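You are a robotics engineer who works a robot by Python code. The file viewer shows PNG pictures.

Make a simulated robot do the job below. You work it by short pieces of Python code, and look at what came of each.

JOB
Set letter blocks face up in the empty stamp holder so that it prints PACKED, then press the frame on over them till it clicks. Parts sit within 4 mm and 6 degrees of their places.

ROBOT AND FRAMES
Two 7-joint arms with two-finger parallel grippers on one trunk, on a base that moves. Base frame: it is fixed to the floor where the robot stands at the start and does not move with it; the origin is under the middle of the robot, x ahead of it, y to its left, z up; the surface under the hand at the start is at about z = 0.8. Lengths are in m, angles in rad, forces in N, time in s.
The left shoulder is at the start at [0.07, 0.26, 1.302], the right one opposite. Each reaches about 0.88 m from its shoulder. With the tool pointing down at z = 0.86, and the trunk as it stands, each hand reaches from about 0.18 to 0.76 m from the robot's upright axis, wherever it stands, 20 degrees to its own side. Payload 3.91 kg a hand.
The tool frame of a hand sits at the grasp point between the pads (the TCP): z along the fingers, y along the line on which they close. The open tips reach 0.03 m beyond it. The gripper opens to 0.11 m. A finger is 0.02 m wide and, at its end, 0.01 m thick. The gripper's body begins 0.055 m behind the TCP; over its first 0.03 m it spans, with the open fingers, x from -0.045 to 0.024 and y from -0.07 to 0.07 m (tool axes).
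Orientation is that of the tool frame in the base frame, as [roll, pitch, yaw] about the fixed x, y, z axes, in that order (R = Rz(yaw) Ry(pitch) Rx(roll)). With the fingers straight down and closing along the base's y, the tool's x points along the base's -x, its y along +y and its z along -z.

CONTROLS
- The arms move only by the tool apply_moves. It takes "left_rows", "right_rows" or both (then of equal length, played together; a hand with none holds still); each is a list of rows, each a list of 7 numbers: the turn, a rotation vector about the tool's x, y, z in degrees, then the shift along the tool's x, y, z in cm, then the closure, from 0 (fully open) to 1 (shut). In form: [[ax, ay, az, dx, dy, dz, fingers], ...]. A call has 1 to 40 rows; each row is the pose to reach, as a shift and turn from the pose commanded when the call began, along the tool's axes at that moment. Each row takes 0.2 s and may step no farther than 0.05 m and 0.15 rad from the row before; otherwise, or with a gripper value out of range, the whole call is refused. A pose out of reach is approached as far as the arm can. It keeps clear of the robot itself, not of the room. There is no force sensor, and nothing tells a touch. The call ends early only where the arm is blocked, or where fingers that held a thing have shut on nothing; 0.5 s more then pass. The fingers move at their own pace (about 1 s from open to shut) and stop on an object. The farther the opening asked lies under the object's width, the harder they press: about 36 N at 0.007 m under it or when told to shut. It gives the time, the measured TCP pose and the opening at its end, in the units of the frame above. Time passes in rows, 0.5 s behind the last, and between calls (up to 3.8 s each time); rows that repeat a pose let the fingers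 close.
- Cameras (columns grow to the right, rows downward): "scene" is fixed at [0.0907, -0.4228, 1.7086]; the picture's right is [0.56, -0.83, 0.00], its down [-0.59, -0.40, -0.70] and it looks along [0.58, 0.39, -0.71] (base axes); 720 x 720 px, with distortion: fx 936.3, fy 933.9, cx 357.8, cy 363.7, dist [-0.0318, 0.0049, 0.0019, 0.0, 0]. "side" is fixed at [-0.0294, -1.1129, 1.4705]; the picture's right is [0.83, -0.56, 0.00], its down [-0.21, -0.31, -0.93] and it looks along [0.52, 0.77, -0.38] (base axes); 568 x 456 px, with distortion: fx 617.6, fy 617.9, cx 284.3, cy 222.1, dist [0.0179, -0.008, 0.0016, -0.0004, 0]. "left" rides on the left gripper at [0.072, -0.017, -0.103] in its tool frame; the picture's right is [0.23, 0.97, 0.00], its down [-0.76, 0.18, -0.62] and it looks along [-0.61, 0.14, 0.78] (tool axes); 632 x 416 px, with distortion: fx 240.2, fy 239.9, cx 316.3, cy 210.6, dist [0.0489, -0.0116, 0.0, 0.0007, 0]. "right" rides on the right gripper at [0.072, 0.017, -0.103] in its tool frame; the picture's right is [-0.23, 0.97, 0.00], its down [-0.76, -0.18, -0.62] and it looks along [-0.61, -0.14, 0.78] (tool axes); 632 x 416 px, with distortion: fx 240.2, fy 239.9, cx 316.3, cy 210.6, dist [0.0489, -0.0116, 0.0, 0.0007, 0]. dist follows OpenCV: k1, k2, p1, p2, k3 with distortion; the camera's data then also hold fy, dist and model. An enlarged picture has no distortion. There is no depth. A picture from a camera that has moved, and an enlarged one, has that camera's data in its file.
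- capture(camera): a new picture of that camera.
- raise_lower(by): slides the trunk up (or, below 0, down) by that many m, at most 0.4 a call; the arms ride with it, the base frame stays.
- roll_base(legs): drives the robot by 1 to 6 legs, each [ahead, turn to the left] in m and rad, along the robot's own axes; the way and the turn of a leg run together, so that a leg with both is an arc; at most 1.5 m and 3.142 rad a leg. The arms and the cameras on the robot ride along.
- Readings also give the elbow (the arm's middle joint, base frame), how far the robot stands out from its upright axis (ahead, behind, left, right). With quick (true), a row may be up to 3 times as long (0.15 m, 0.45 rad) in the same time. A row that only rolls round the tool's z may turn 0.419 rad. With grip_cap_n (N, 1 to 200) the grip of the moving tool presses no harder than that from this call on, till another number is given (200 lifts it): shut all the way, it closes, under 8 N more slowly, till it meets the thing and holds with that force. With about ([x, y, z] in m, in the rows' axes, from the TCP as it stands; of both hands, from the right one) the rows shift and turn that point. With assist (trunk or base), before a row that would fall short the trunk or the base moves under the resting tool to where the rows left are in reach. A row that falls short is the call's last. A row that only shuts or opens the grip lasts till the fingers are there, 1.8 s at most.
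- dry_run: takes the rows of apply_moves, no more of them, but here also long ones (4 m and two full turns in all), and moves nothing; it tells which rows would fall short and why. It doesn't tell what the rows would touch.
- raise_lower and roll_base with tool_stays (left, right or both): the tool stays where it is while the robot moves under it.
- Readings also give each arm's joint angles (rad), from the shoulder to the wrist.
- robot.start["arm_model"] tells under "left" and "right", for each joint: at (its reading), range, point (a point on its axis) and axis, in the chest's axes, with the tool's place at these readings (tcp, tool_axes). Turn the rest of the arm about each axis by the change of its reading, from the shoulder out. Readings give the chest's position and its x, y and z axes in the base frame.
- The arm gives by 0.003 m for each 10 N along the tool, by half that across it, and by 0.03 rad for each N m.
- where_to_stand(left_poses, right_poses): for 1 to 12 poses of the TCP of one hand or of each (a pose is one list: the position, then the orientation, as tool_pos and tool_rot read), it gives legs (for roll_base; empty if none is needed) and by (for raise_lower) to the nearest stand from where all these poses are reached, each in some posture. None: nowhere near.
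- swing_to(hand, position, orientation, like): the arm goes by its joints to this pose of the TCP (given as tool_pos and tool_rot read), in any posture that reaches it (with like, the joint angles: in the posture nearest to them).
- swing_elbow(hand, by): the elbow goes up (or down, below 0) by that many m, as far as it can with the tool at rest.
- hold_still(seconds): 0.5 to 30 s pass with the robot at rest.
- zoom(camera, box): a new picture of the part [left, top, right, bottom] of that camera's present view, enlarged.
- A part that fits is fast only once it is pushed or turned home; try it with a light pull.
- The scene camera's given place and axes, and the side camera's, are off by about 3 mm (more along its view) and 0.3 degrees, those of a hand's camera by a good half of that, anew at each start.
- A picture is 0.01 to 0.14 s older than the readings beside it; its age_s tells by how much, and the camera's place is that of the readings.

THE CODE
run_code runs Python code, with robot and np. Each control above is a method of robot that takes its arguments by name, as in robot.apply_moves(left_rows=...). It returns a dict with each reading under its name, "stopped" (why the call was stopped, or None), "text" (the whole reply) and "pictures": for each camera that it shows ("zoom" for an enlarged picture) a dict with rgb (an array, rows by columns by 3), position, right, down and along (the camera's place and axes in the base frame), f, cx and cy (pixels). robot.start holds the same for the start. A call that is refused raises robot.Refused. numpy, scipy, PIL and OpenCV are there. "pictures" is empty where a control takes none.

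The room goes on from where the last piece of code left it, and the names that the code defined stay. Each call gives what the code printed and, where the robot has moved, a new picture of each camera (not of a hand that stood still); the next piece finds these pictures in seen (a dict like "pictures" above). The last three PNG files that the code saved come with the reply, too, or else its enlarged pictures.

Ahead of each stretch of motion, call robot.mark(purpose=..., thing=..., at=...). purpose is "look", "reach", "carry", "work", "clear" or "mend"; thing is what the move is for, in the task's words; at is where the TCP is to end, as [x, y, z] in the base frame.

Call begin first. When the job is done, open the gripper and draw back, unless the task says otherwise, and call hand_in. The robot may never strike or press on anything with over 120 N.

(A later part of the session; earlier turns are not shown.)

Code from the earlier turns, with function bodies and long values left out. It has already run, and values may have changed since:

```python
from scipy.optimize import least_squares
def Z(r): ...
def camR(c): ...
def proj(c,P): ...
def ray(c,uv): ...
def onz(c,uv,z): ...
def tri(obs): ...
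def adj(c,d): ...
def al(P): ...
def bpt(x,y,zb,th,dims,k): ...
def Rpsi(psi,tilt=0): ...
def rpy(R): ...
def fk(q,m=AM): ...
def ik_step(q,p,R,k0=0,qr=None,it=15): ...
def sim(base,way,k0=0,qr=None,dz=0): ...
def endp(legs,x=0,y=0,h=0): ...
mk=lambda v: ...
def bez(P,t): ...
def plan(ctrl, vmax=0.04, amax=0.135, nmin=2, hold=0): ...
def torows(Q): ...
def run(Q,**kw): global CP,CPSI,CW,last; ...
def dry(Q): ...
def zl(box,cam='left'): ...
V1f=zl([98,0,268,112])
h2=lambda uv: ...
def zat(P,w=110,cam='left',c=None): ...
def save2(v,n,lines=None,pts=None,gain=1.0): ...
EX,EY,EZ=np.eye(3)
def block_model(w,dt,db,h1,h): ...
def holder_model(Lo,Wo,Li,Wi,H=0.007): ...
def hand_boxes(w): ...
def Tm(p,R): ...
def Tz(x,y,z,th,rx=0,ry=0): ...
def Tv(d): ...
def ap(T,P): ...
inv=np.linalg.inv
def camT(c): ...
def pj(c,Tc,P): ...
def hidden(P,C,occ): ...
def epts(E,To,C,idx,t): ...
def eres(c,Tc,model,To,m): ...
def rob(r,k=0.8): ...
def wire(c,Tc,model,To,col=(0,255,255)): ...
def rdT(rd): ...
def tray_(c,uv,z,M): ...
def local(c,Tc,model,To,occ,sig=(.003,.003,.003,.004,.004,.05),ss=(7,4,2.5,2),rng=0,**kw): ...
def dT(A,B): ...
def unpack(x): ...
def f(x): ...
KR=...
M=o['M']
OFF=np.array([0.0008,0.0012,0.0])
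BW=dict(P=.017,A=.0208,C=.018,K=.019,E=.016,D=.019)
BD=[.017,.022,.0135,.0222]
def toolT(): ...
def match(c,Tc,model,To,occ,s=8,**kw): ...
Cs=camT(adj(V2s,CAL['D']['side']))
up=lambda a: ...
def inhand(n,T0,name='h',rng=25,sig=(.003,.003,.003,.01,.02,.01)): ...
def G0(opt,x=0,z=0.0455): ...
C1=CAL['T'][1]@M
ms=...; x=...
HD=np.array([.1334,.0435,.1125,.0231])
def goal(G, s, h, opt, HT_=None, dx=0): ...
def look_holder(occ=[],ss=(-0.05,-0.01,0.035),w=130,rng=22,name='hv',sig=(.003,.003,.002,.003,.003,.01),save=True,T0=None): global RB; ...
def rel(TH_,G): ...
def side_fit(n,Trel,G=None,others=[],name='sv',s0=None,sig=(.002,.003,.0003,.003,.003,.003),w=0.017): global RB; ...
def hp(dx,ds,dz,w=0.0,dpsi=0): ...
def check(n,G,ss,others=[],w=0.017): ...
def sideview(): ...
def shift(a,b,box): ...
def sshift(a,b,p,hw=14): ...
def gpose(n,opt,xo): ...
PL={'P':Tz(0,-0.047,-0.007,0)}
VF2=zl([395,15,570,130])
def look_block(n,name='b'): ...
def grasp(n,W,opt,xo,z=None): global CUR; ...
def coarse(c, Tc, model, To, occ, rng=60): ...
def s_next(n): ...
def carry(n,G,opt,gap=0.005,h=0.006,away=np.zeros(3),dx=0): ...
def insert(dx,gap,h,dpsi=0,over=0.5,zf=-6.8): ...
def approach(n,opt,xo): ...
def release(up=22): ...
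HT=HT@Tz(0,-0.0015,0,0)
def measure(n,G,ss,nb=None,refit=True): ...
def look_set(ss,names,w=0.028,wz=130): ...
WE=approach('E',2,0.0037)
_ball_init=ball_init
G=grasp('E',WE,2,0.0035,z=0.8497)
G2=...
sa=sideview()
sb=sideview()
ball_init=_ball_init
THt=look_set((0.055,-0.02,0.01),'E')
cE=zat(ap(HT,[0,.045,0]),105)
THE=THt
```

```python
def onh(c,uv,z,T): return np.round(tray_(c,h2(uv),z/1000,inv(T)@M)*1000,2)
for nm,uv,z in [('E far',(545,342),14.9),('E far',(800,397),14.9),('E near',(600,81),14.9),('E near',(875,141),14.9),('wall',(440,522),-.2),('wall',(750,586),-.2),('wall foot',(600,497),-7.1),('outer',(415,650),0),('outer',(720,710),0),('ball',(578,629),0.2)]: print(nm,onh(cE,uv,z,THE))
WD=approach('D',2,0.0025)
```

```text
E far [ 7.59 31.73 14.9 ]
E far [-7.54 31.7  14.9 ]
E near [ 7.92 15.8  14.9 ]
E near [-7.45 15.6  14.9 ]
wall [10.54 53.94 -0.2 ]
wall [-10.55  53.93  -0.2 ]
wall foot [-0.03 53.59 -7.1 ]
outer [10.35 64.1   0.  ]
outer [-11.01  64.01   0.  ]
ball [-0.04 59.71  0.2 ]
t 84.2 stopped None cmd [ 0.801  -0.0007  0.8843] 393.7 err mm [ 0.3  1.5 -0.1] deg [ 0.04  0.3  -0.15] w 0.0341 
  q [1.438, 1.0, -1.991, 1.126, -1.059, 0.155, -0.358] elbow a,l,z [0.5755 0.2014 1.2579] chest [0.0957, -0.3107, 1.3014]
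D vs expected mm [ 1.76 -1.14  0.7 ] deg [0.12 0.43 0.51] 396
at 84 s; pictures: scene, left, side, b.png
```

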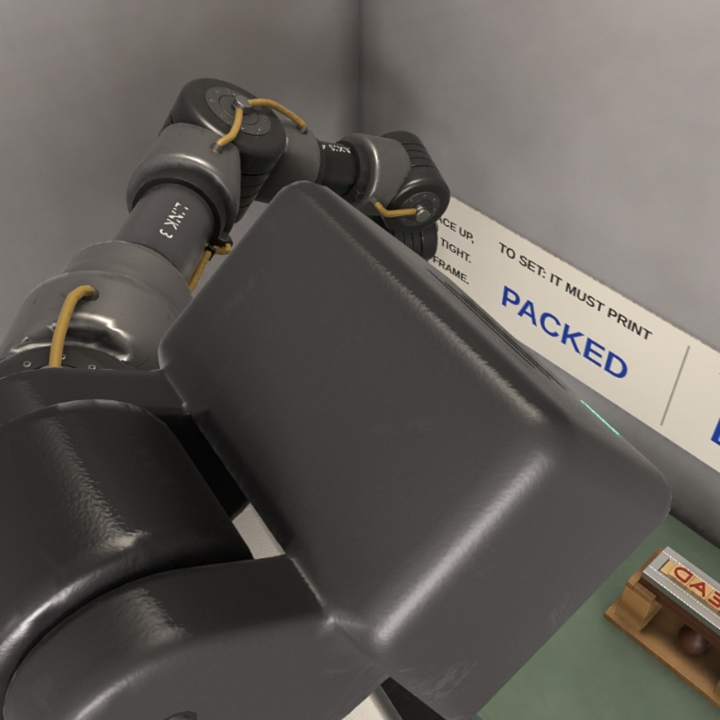

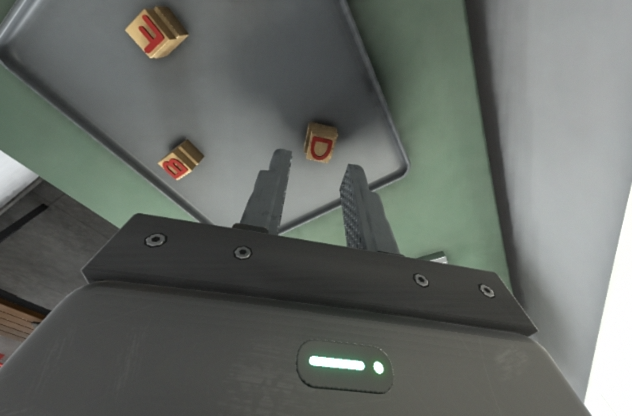

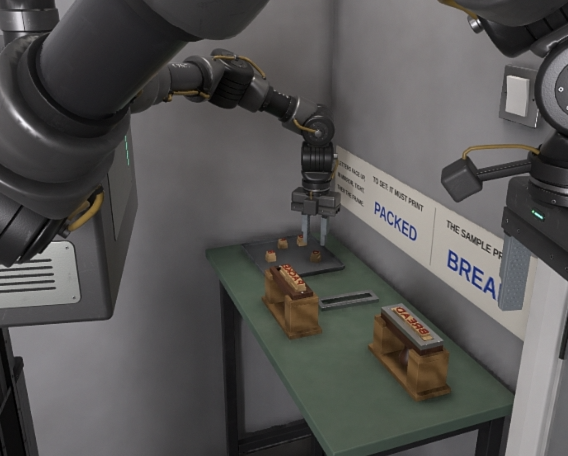

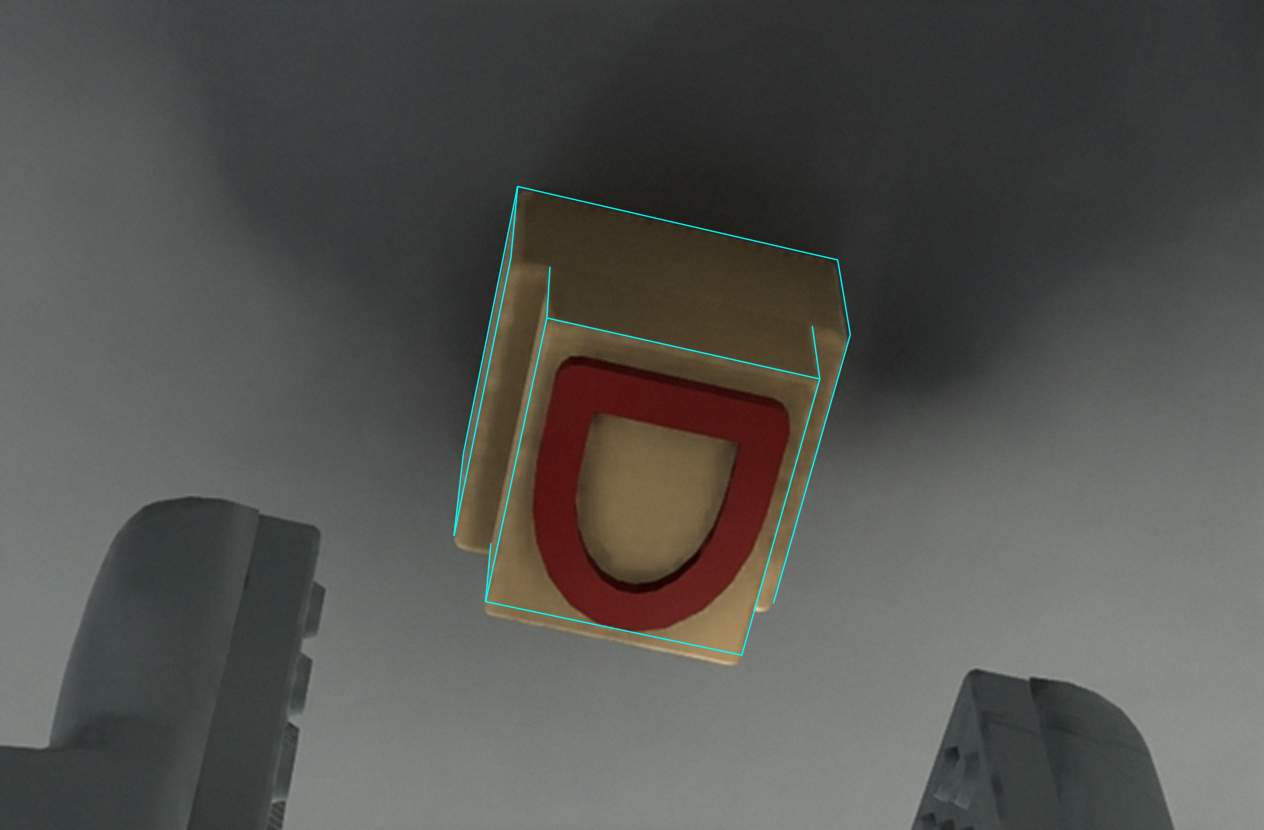

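```python
BW['D']=0.020; BW['A']=0.021; HD[2]=0.113; HD[0]=0.1334
PL.update(P=Tz(0,-.048,-.0072,0),A=Tz(.0005,-.029,-.0072,0),C=Tz(.0005,-.0095,-.0072,0),K=Tz(.0003,.009,-.0072,0),E=Tz(.0002,.0266,-.0072,0))
WD=look_block('D')
def ball_init(sgn): return inv(toolT())@HT
G=grasp('D',WD,2,0.002,z=0.8493)
if 0.0145<last['left_gripper_width']<0.0175:
    r=carry('D',G,2,gap=0.0035,h=0.007)
    G2,THt,d=measure('D',G,(0.045,-0.01,0.02),'E')
```

```text
D vs expected mm [ 1.37 -1.41  0.77] deg [-0.05  0.44  0.62] 438
t 86.7 stopped None cmd [ 0.8028 -0.0019  0.8493] 394.3 err mm [1.2 0.4 1.1] deg [0.04 0.31 0.2 ] w 0.0161 
  q [1.351, 0.949, -1.986, 1.028, -0.991, 0.182, -0.361] elbow a,l,z [0.5797 0.1881 1.2375] chest [0.0958, -0.3108, 1.3014]
D in hand mm [ 1.28  0.05 46.28] tilt deg (tool xyz) [-0.13 -0.12  0.1 ] 235 0.26
t 91.4 stopped None cmd [ 0.6173 -0.1321  0.9408] 257.3 err mm [-0.5  0.4 -0.6] deg [0.01 0.03 0.16] w 0.0161 
  q [1.689, 1.021, -2.147, 2.121, -1.131, -0.185, -1.874] elbow a,l,z [0.5689 0.2097 1.3098] chest [0.0948, -0.3107, 1.3016]
D in hand mm [ 1.25  0.06 46.37] tilt deg (tool xyz) [-0.16 -0.04  0.12] 195 0.29
holder vs expected mm [-0.03 -0.    0.44] deg [ 0.06 -0.02 -0.27] 596 0.24
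block in holder: across -0.21 along 48.14 foot height 6.42 mm; tilt [-0.02  0.18  0.15]
neighbour E block in holder: across -0.08 along 26.61 foot height -7.21 mm; tilt [-0.01  0.01 -0.06]
gap mm 3.53
side: block in holder: across 0.61 along 49.93 foot height 6.44 mm; tilt [-0.04  0.15  0.11]
side, at the same across: [-0.21 48.03  7.54]
at 91 s; pictures: scene, left, side, hv0.png, h.png, sv.png
```

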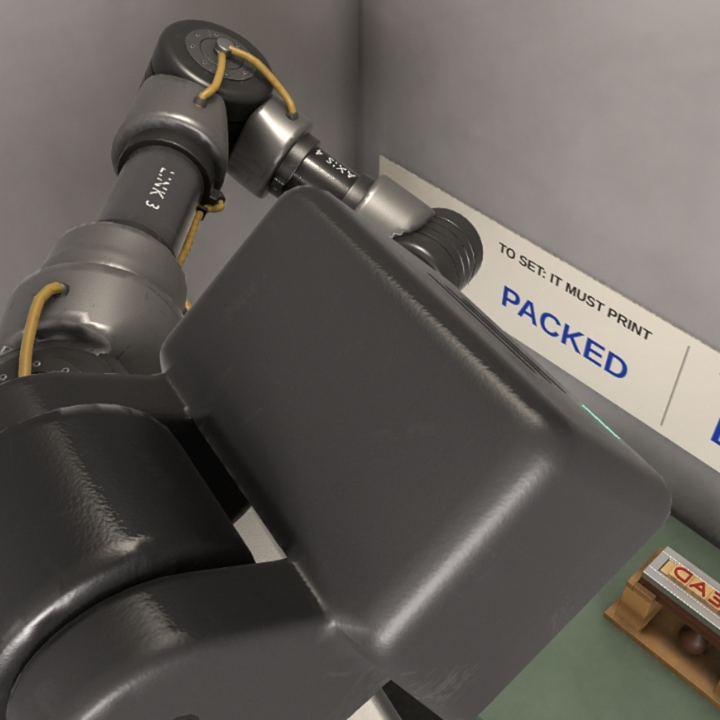

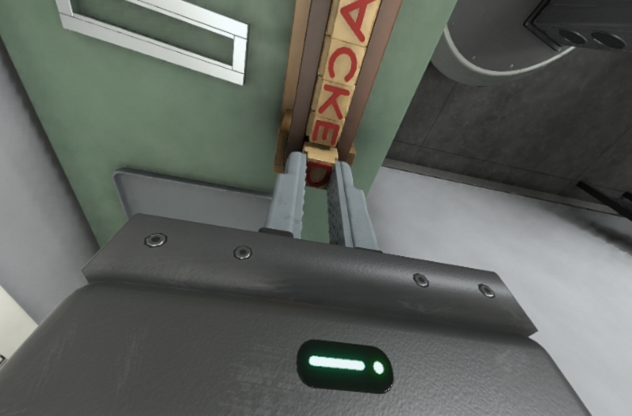

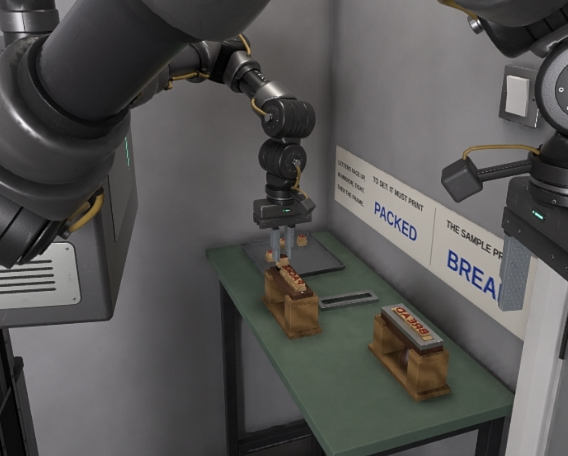

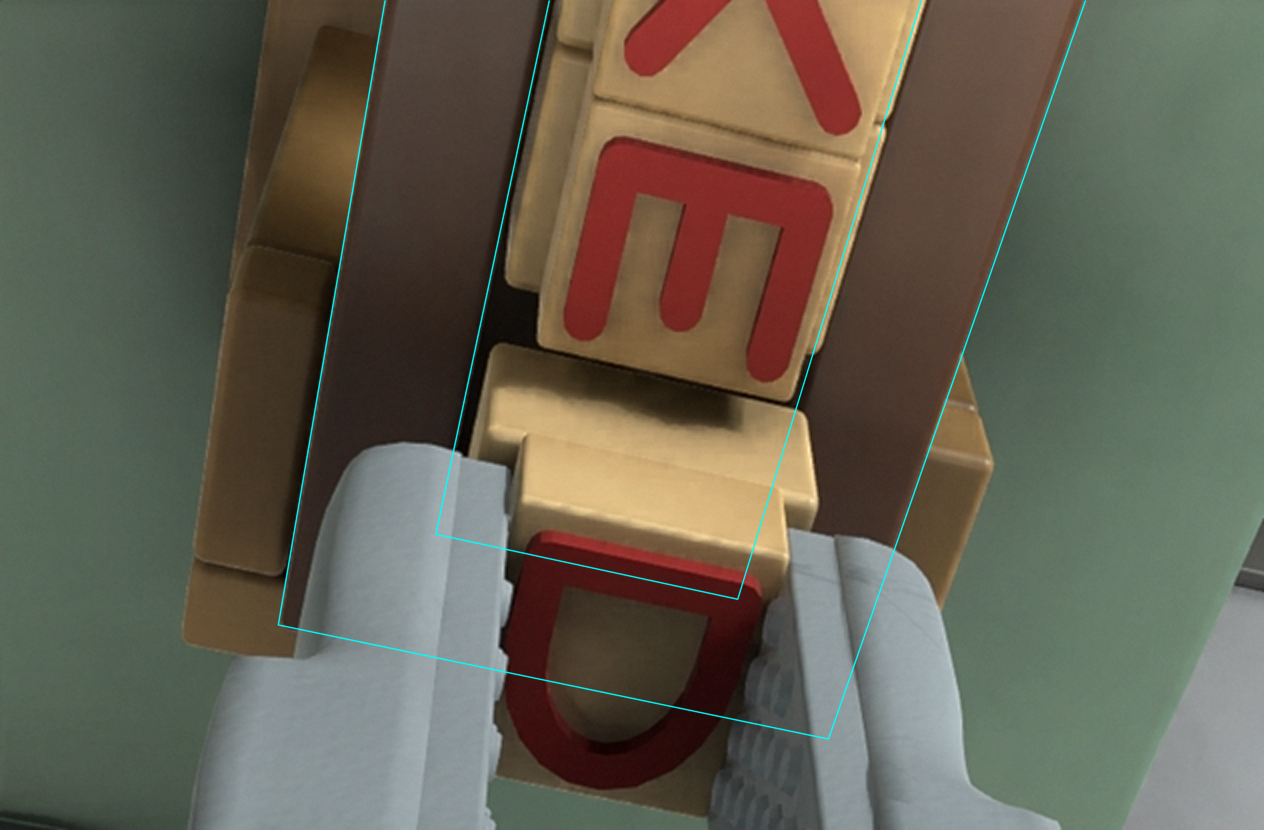

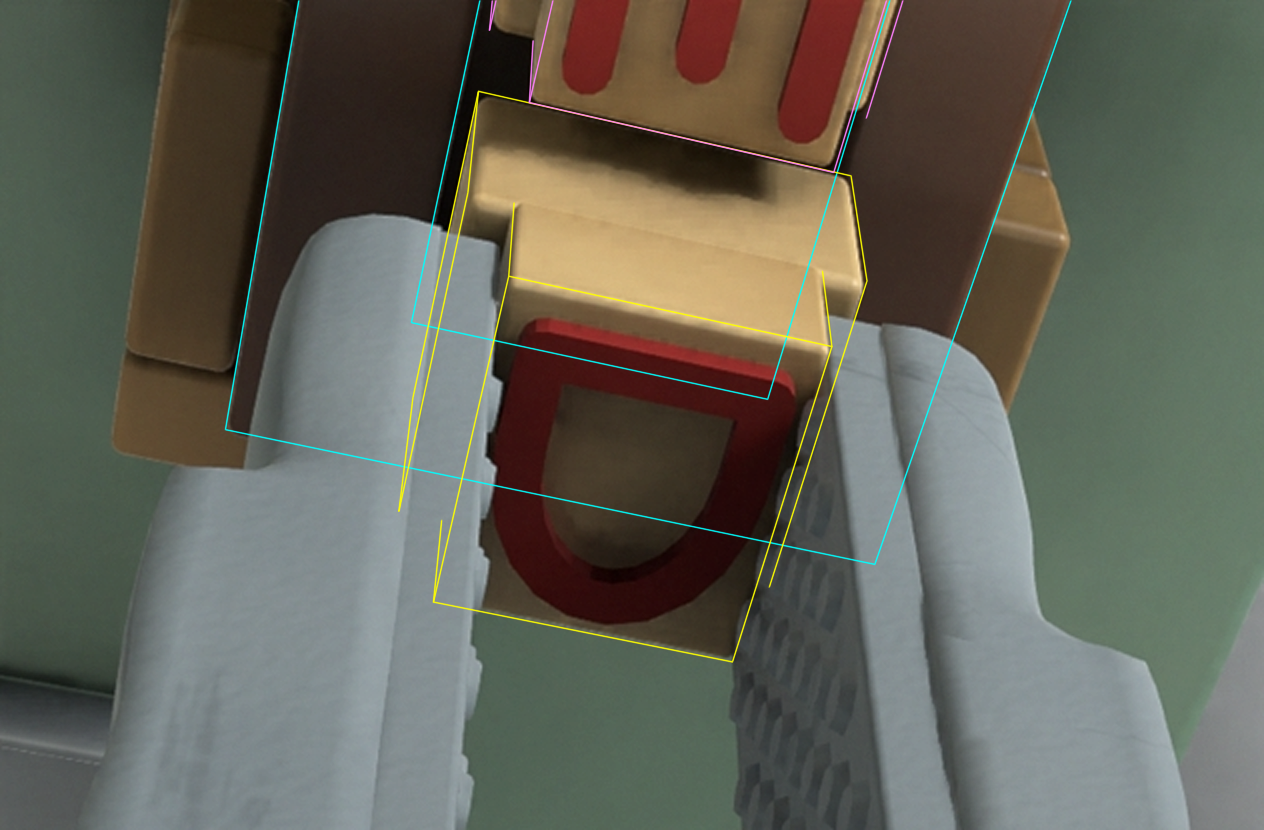

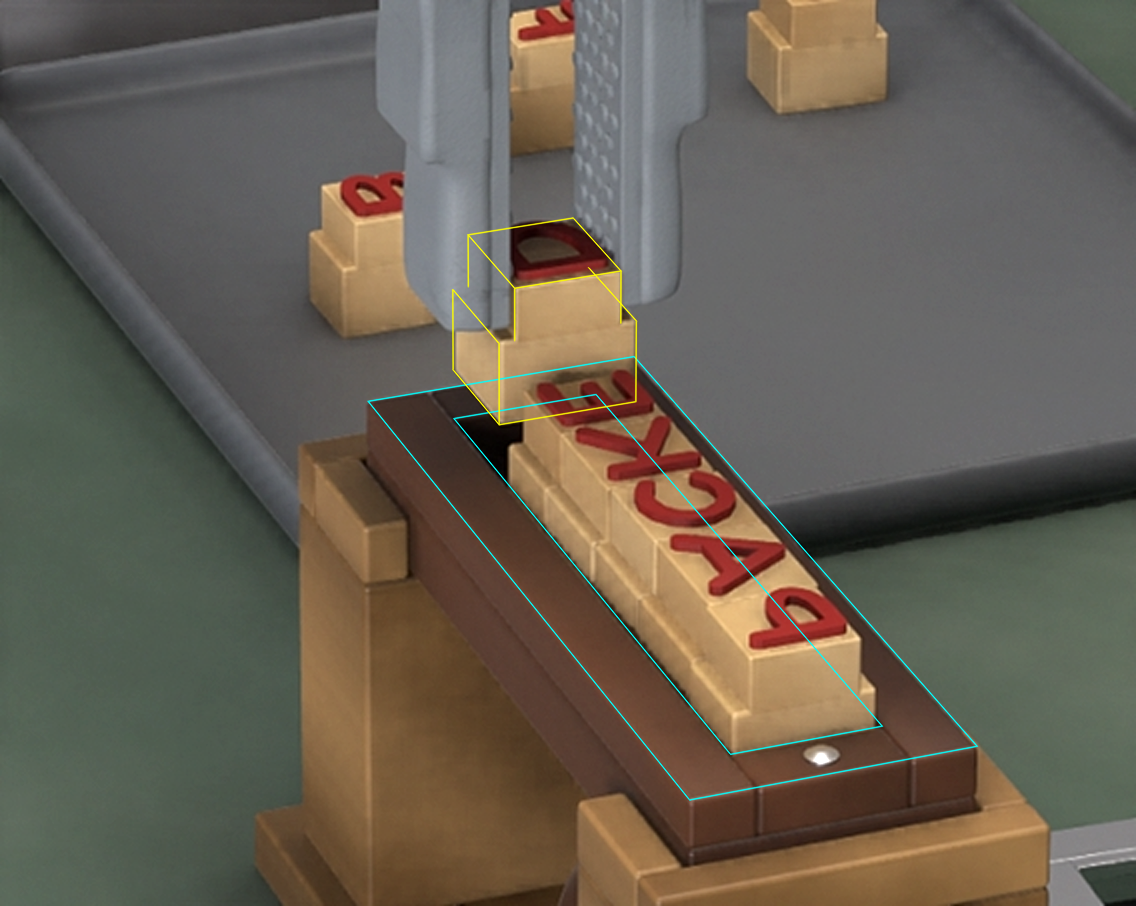

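```python
r=run([hp(0.15,-1.3,-1.3),hp(0.15,-2.6,-3.0),hp(0.15,-3.1,-5.2)])
G3,THt,d=measure('D',G2,(0.045,-0.01,0.02),'E',refit=False)
```

```text
t 92.3 stopped None cmd [ 0.6168 -0.1352  0.9356] 257.3 err mm [0.6 0.9 0.8] deg [0.01 0.03 0.16] w 0.0161 
  q [1.676, 1.011, -2.145, 2.114, -1.122, -0.194, -1.869] elbow a,l,z [0.5728 0.2073 1.308 ] chest [0.0947, -0.3106, 1.3016]
D in hand mm [ 1.15  0.07 46.48] tilt deg (tool xyz) [-0.08 -0.04  0.09] 197 0.41
holder vs expected mm [ 0.14  0.   -0.46] deg [ 0.08 -0.01 -0.34] 548 0.25
block in holder: across -0.26 along 45.03 foot height 2.11 mm; tilt [-0.04  0.17  0.22]
neighbour E block in holder: across 0.26 along 27.97 foot height -7.19 mm; tilt [-0.    0.06  0.78]
gap mm -0.94
side: block in holder: across 0.52 along 46.61 foot height 2.15 mm; tilt [-0.08  0.16  0.18]
side, at the same across: [-0.26 44.8   3.2 ]
at 92 s; pictures: scene, left, side, hv0.png, h.png, sv.png
```

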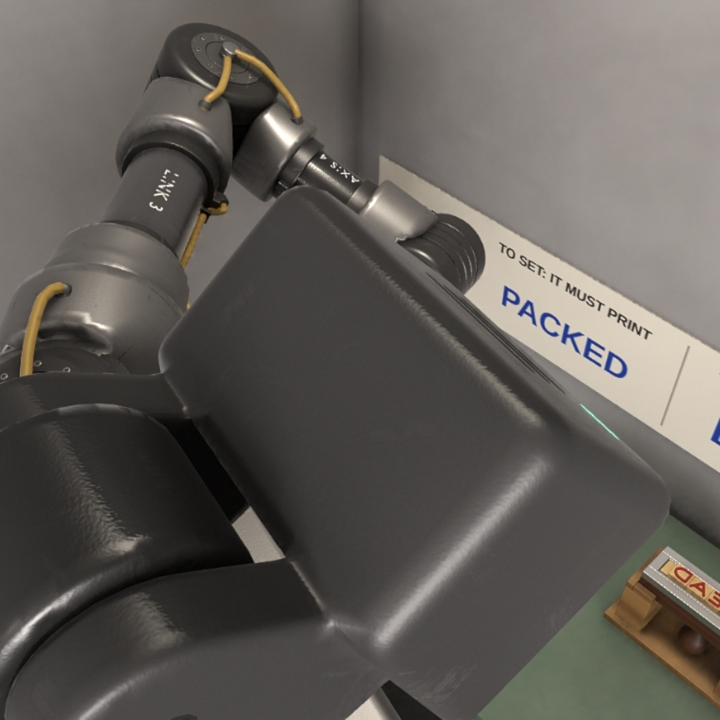

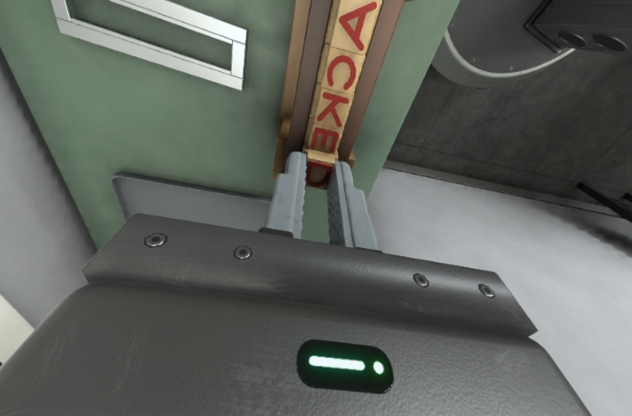

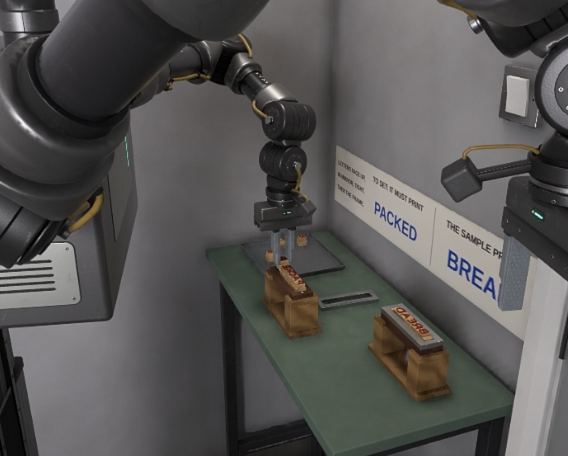

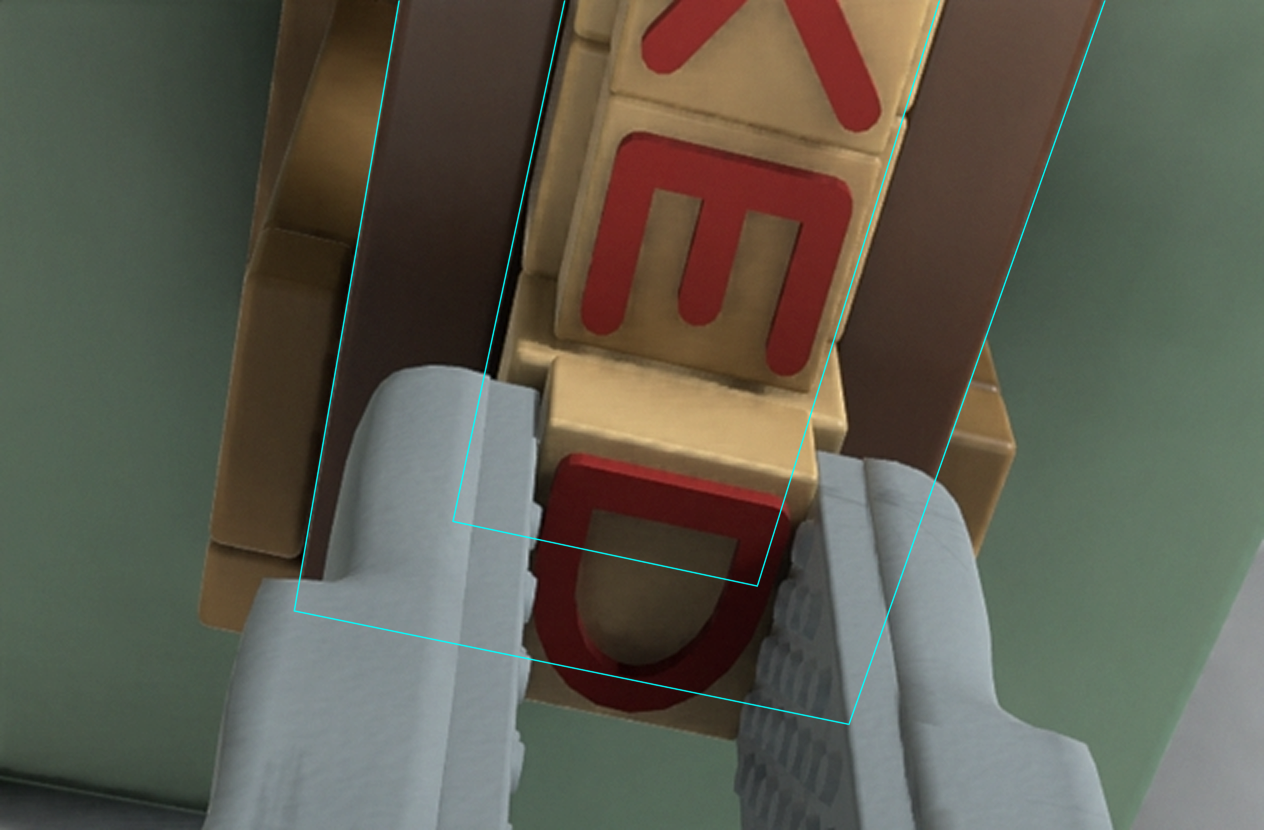

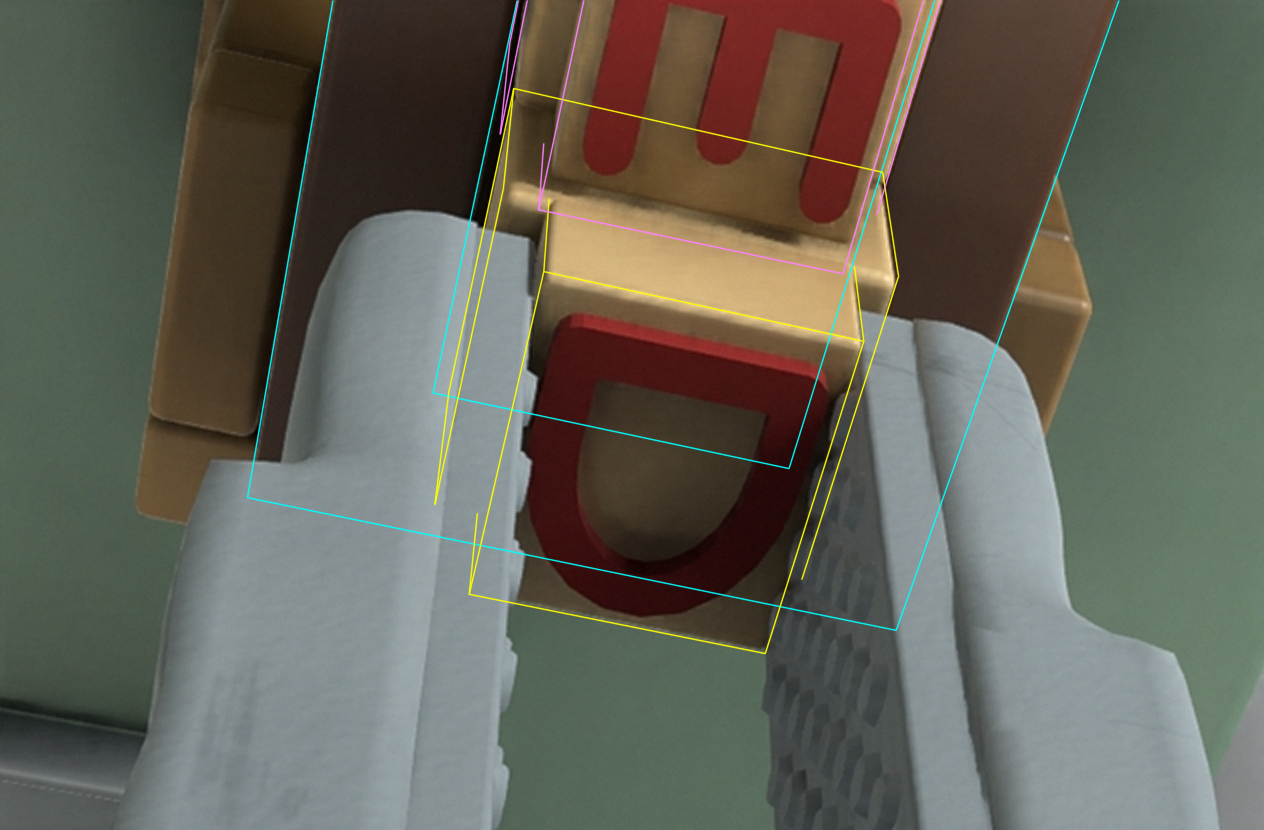

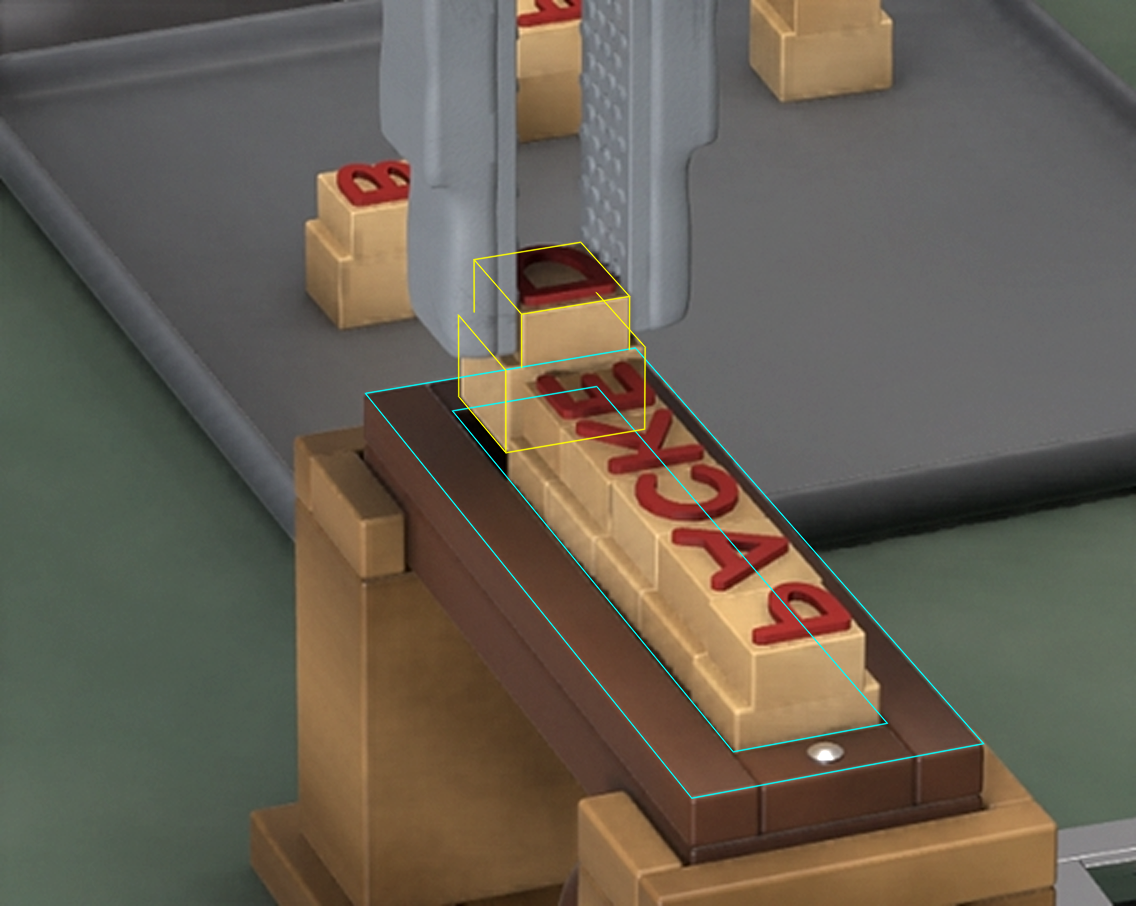

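```python
r=run([hp(0.15,0,-1.8),hp(0.15,0,-4.0),hp(0.15,0,-6.2),hp(0.15,-0.1,-8.3),hp(0.15,-0.4,-9.7)])
G3,THt,d=measure('D',G2,(0.045,-0.01,0.02),refit=False); save2(sideview(),'ps',gain=1.3)
```

```text
t 93.6 stopped None cmd [ 0.6168 -0.1356  0.9259] 257.3 err mm [1.5 1.6 0.6] deg [0.01 0.03 0.16] w 0.0161 
  q [1.648, 1.005, -2.147, 2.094, -1.101, -0.209, -1.885] elbow a,l,z [0.5744 0.208  1.3028] chest [0.0948, -0.3106, 1.3016]
D in hand mm [ 1.09  0.12 46.38] tilt deg (tool xyz) [-0.27 -0.16  0.19] 190 0.64
holder vs expected mm [ 0.19 -0.11  0.01] deg [ 0.08 -0.   -0.3 ] 529 0.24
block in holder: across -0.13 along 44.73 foot height -8.07 mm; tilt [-0.05  0.16  0.18]
side: block in holder: across -0.42 along 45.48 foot height -8.06 mm; tilt [-0.05  0.16  0.17]
side, at the same across: [-0.13 46.15 -8.45]
at 94 s; pictures: scene, left, side, h.png, sv.png, ps.png
```

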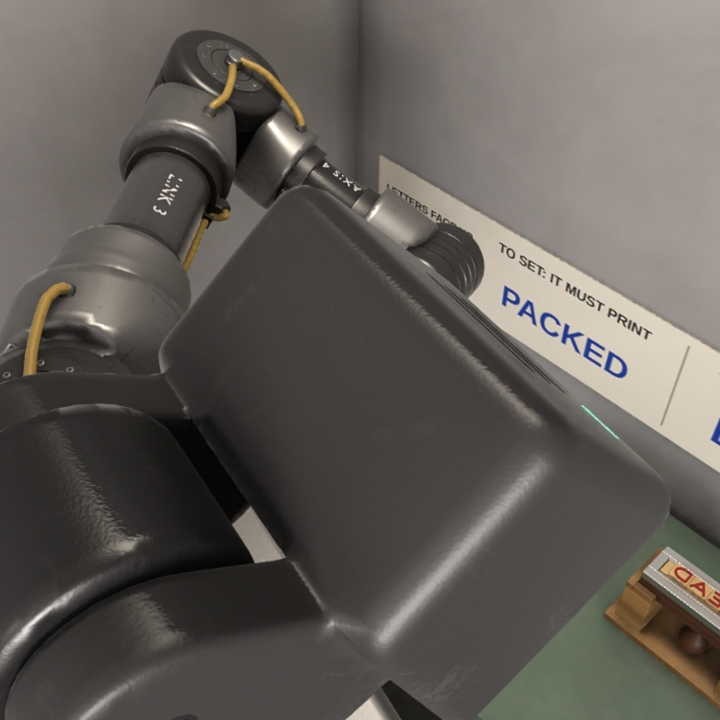

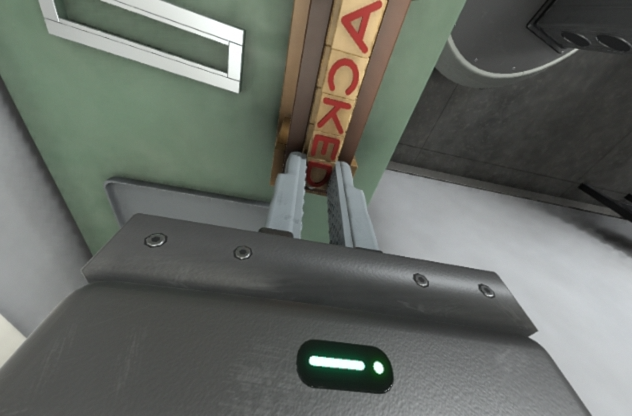

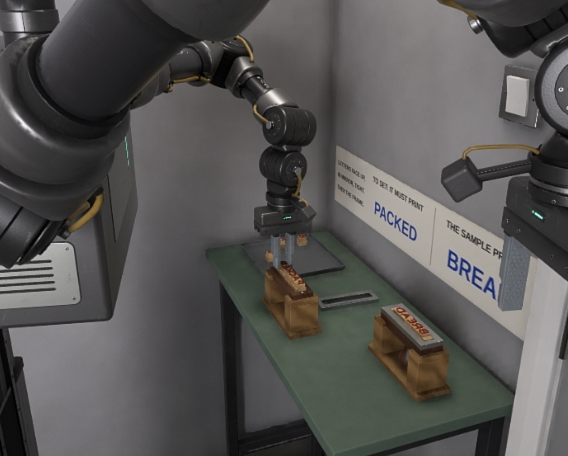

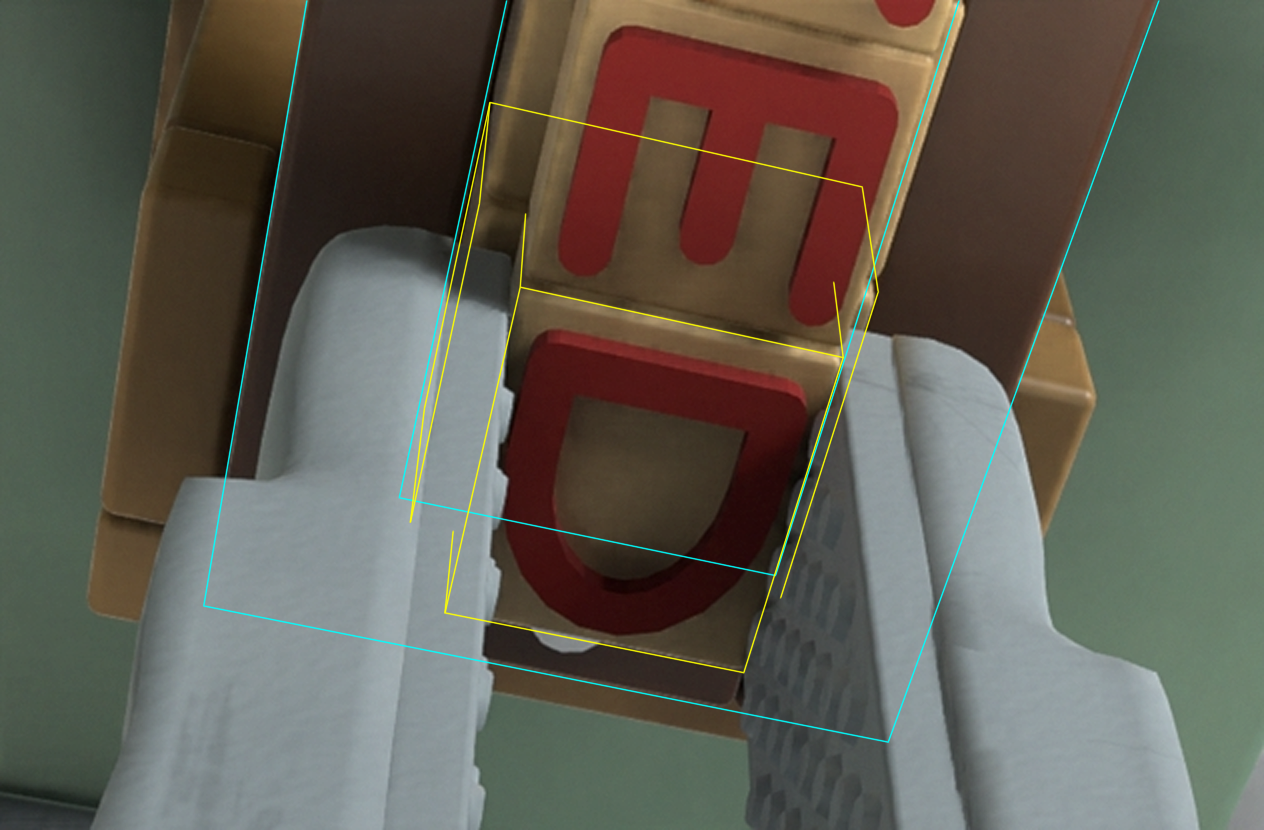

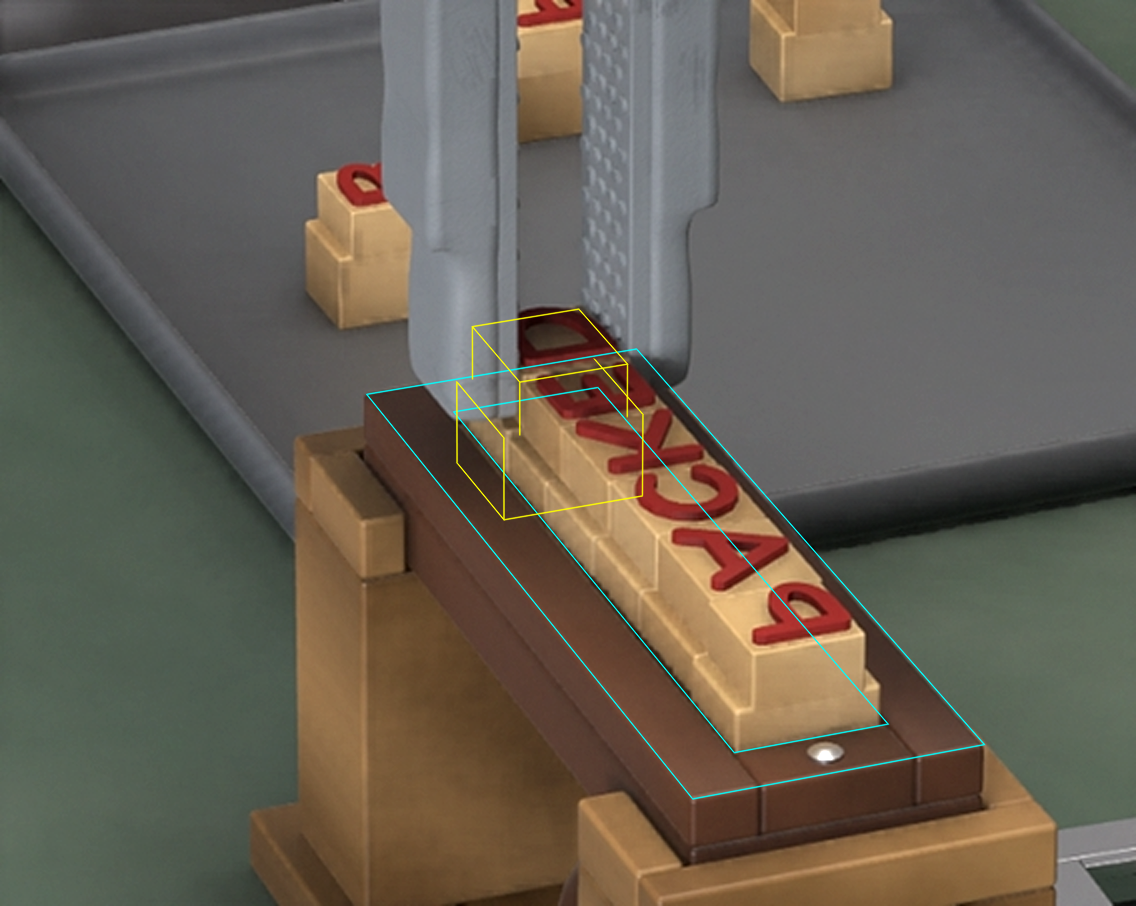

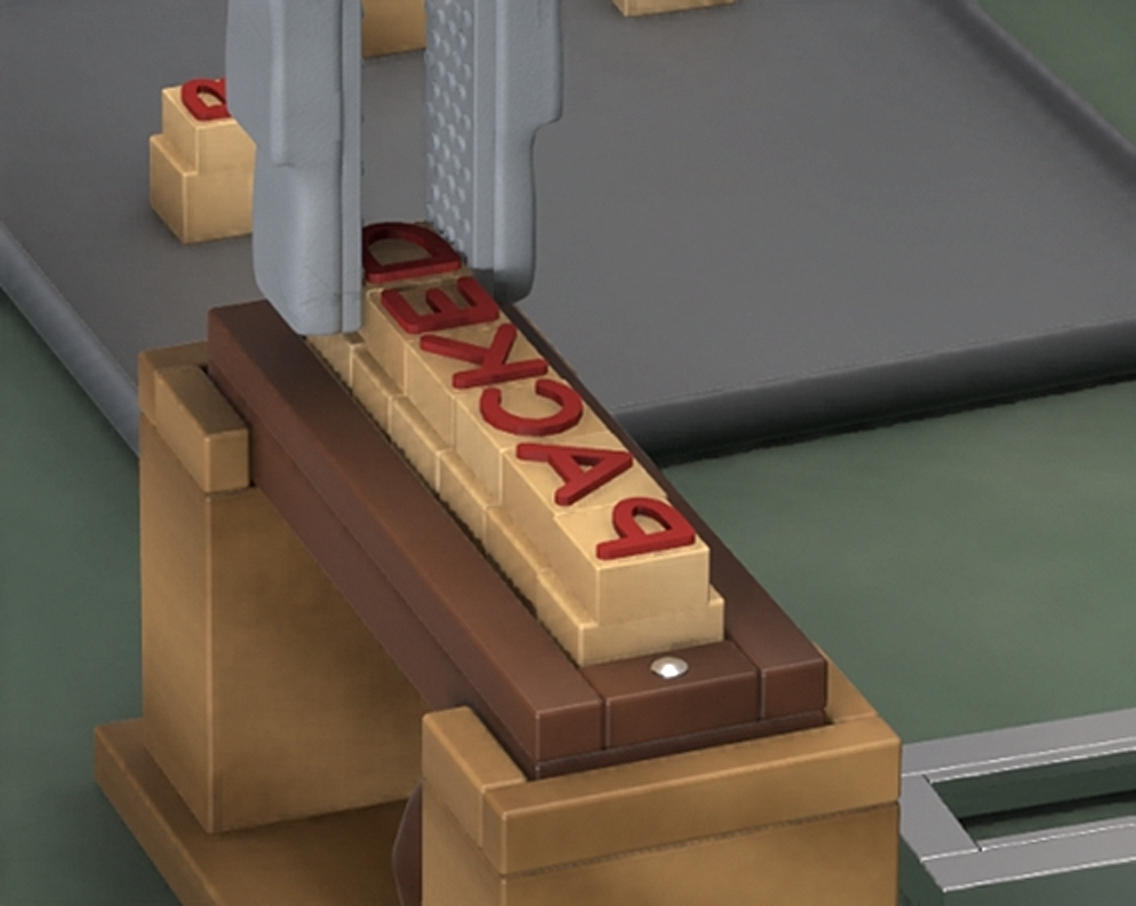

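```python
PL['D']=Tz(0,0.0448,-0.0072,0)
r=release(); save2(sideview(),'ps',gain=1.3)
def frame_model(Lo,Wo,Li,Wi,H):
    E,Bx=holder_model(Lo,Wo,Li,Wi,H); E=list(E)
    for s in (1,-1):
        E.append(np.array(((s*Wo/2,-Lo/2,-H),(s*Wo/2,Lo/2,-H),s*EX,-EZ))); E.append(np.array(((-Wo/2,s*Lo/2,-H),(Wo/2,s*Lo/2,-H),s*EY,-EZ)))
    return np.array(E),Bx
VF3=zl([50,0,260,138]); VFs=zl([308,270,388,334],'side')
vs=[(V1f,C1),(VF2,Tm(VF2['cp']+OFF,Rpsi(VF2['psi']))@M),(VF3,toolT()@M),(VFs,Cs)]
Fq=[tray_(V1f,h2(uv),0.808,C1) for uv in [(80,71),(1180,424),(1141,751),(151,463)]]; fc=np.mean(Fq,0)
FD=np.array([.1334,.0433,.114,.019,.009]); FT=Tz(*fc,np.radians(-15.6-90)); RB=0.0003; ms=[]
for c,C in vs:
    T,m=local(c,C,frame_model(*FD),FT,[(HT,[((0,0,-.045),(.029,.075,.045))],0.001)],rng=14,ss=(6,4,2.5,2),sig=(.003,.003,.003,.004,.004,.02)); ms.append(m); print(T[:3,3],np.degrees(dT(FT,T)[3:]),len(m['t']))
def f(x):
    r=[rob(eres(c,C@Tv(x[9+6*i:15+6*i]),frame_model(*x[4:9]),Tz(*x[:4]),m),KR)*m['w']*.4 for i,((c,C),m) in enumerate(zip(vs,ms))]
    return np.concatenate(r+[x[9:]/np.tile([.0008]*3+[.002]*3,4)])
x=np.r_[fc,np.radians(-105.6),FD,np.zeros(24)]
for KR in (100,.8): x=least_squares(f,x,x_scale=.001).x
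print(x[:3],np.degrees(x[3]),x[4:9]*1000); FD=x[4:9].copy(); FT=Tz(*x[:4]); FTH=np.degrees(x[3]); RB=0.0005
for i in (1,3): save2(vs[i][0],f'f{i}',wire(vs[i][0],vs[i][1]@Tv(x[9+6*i:15+6*i]),frame_model(*FD),FT,(255,0,0)))
```

```text
t 95.2 stopped None cmd [ 0.6168 -0.1356  0.9479] 257.3 err mm [ 0.8  0.9 -0.4] deg [0.01 0.03 0.16] w 0.0281 
  q [1.696, 1.018, -2.129, 2.131, -1.15, -0.175, -1.855] elbow a,l,z [0.5702 0.2073 1.3125] chest [0.0946, -0.3106, 1.3016]
Traceback (most recent call last):
  File "code51", line 10, in <module>
    vs=[(V1f,C1),(VF2,Tm(VF2['cp']+OFF,Rpsi(VF2['psi']))@M),(VF3,toolT()@M),(VFs,Cs)]
                         ~~~^^^^^^
KeyError: 'cp'
at 95 s; pictures: scene, left, side, ps.png
```

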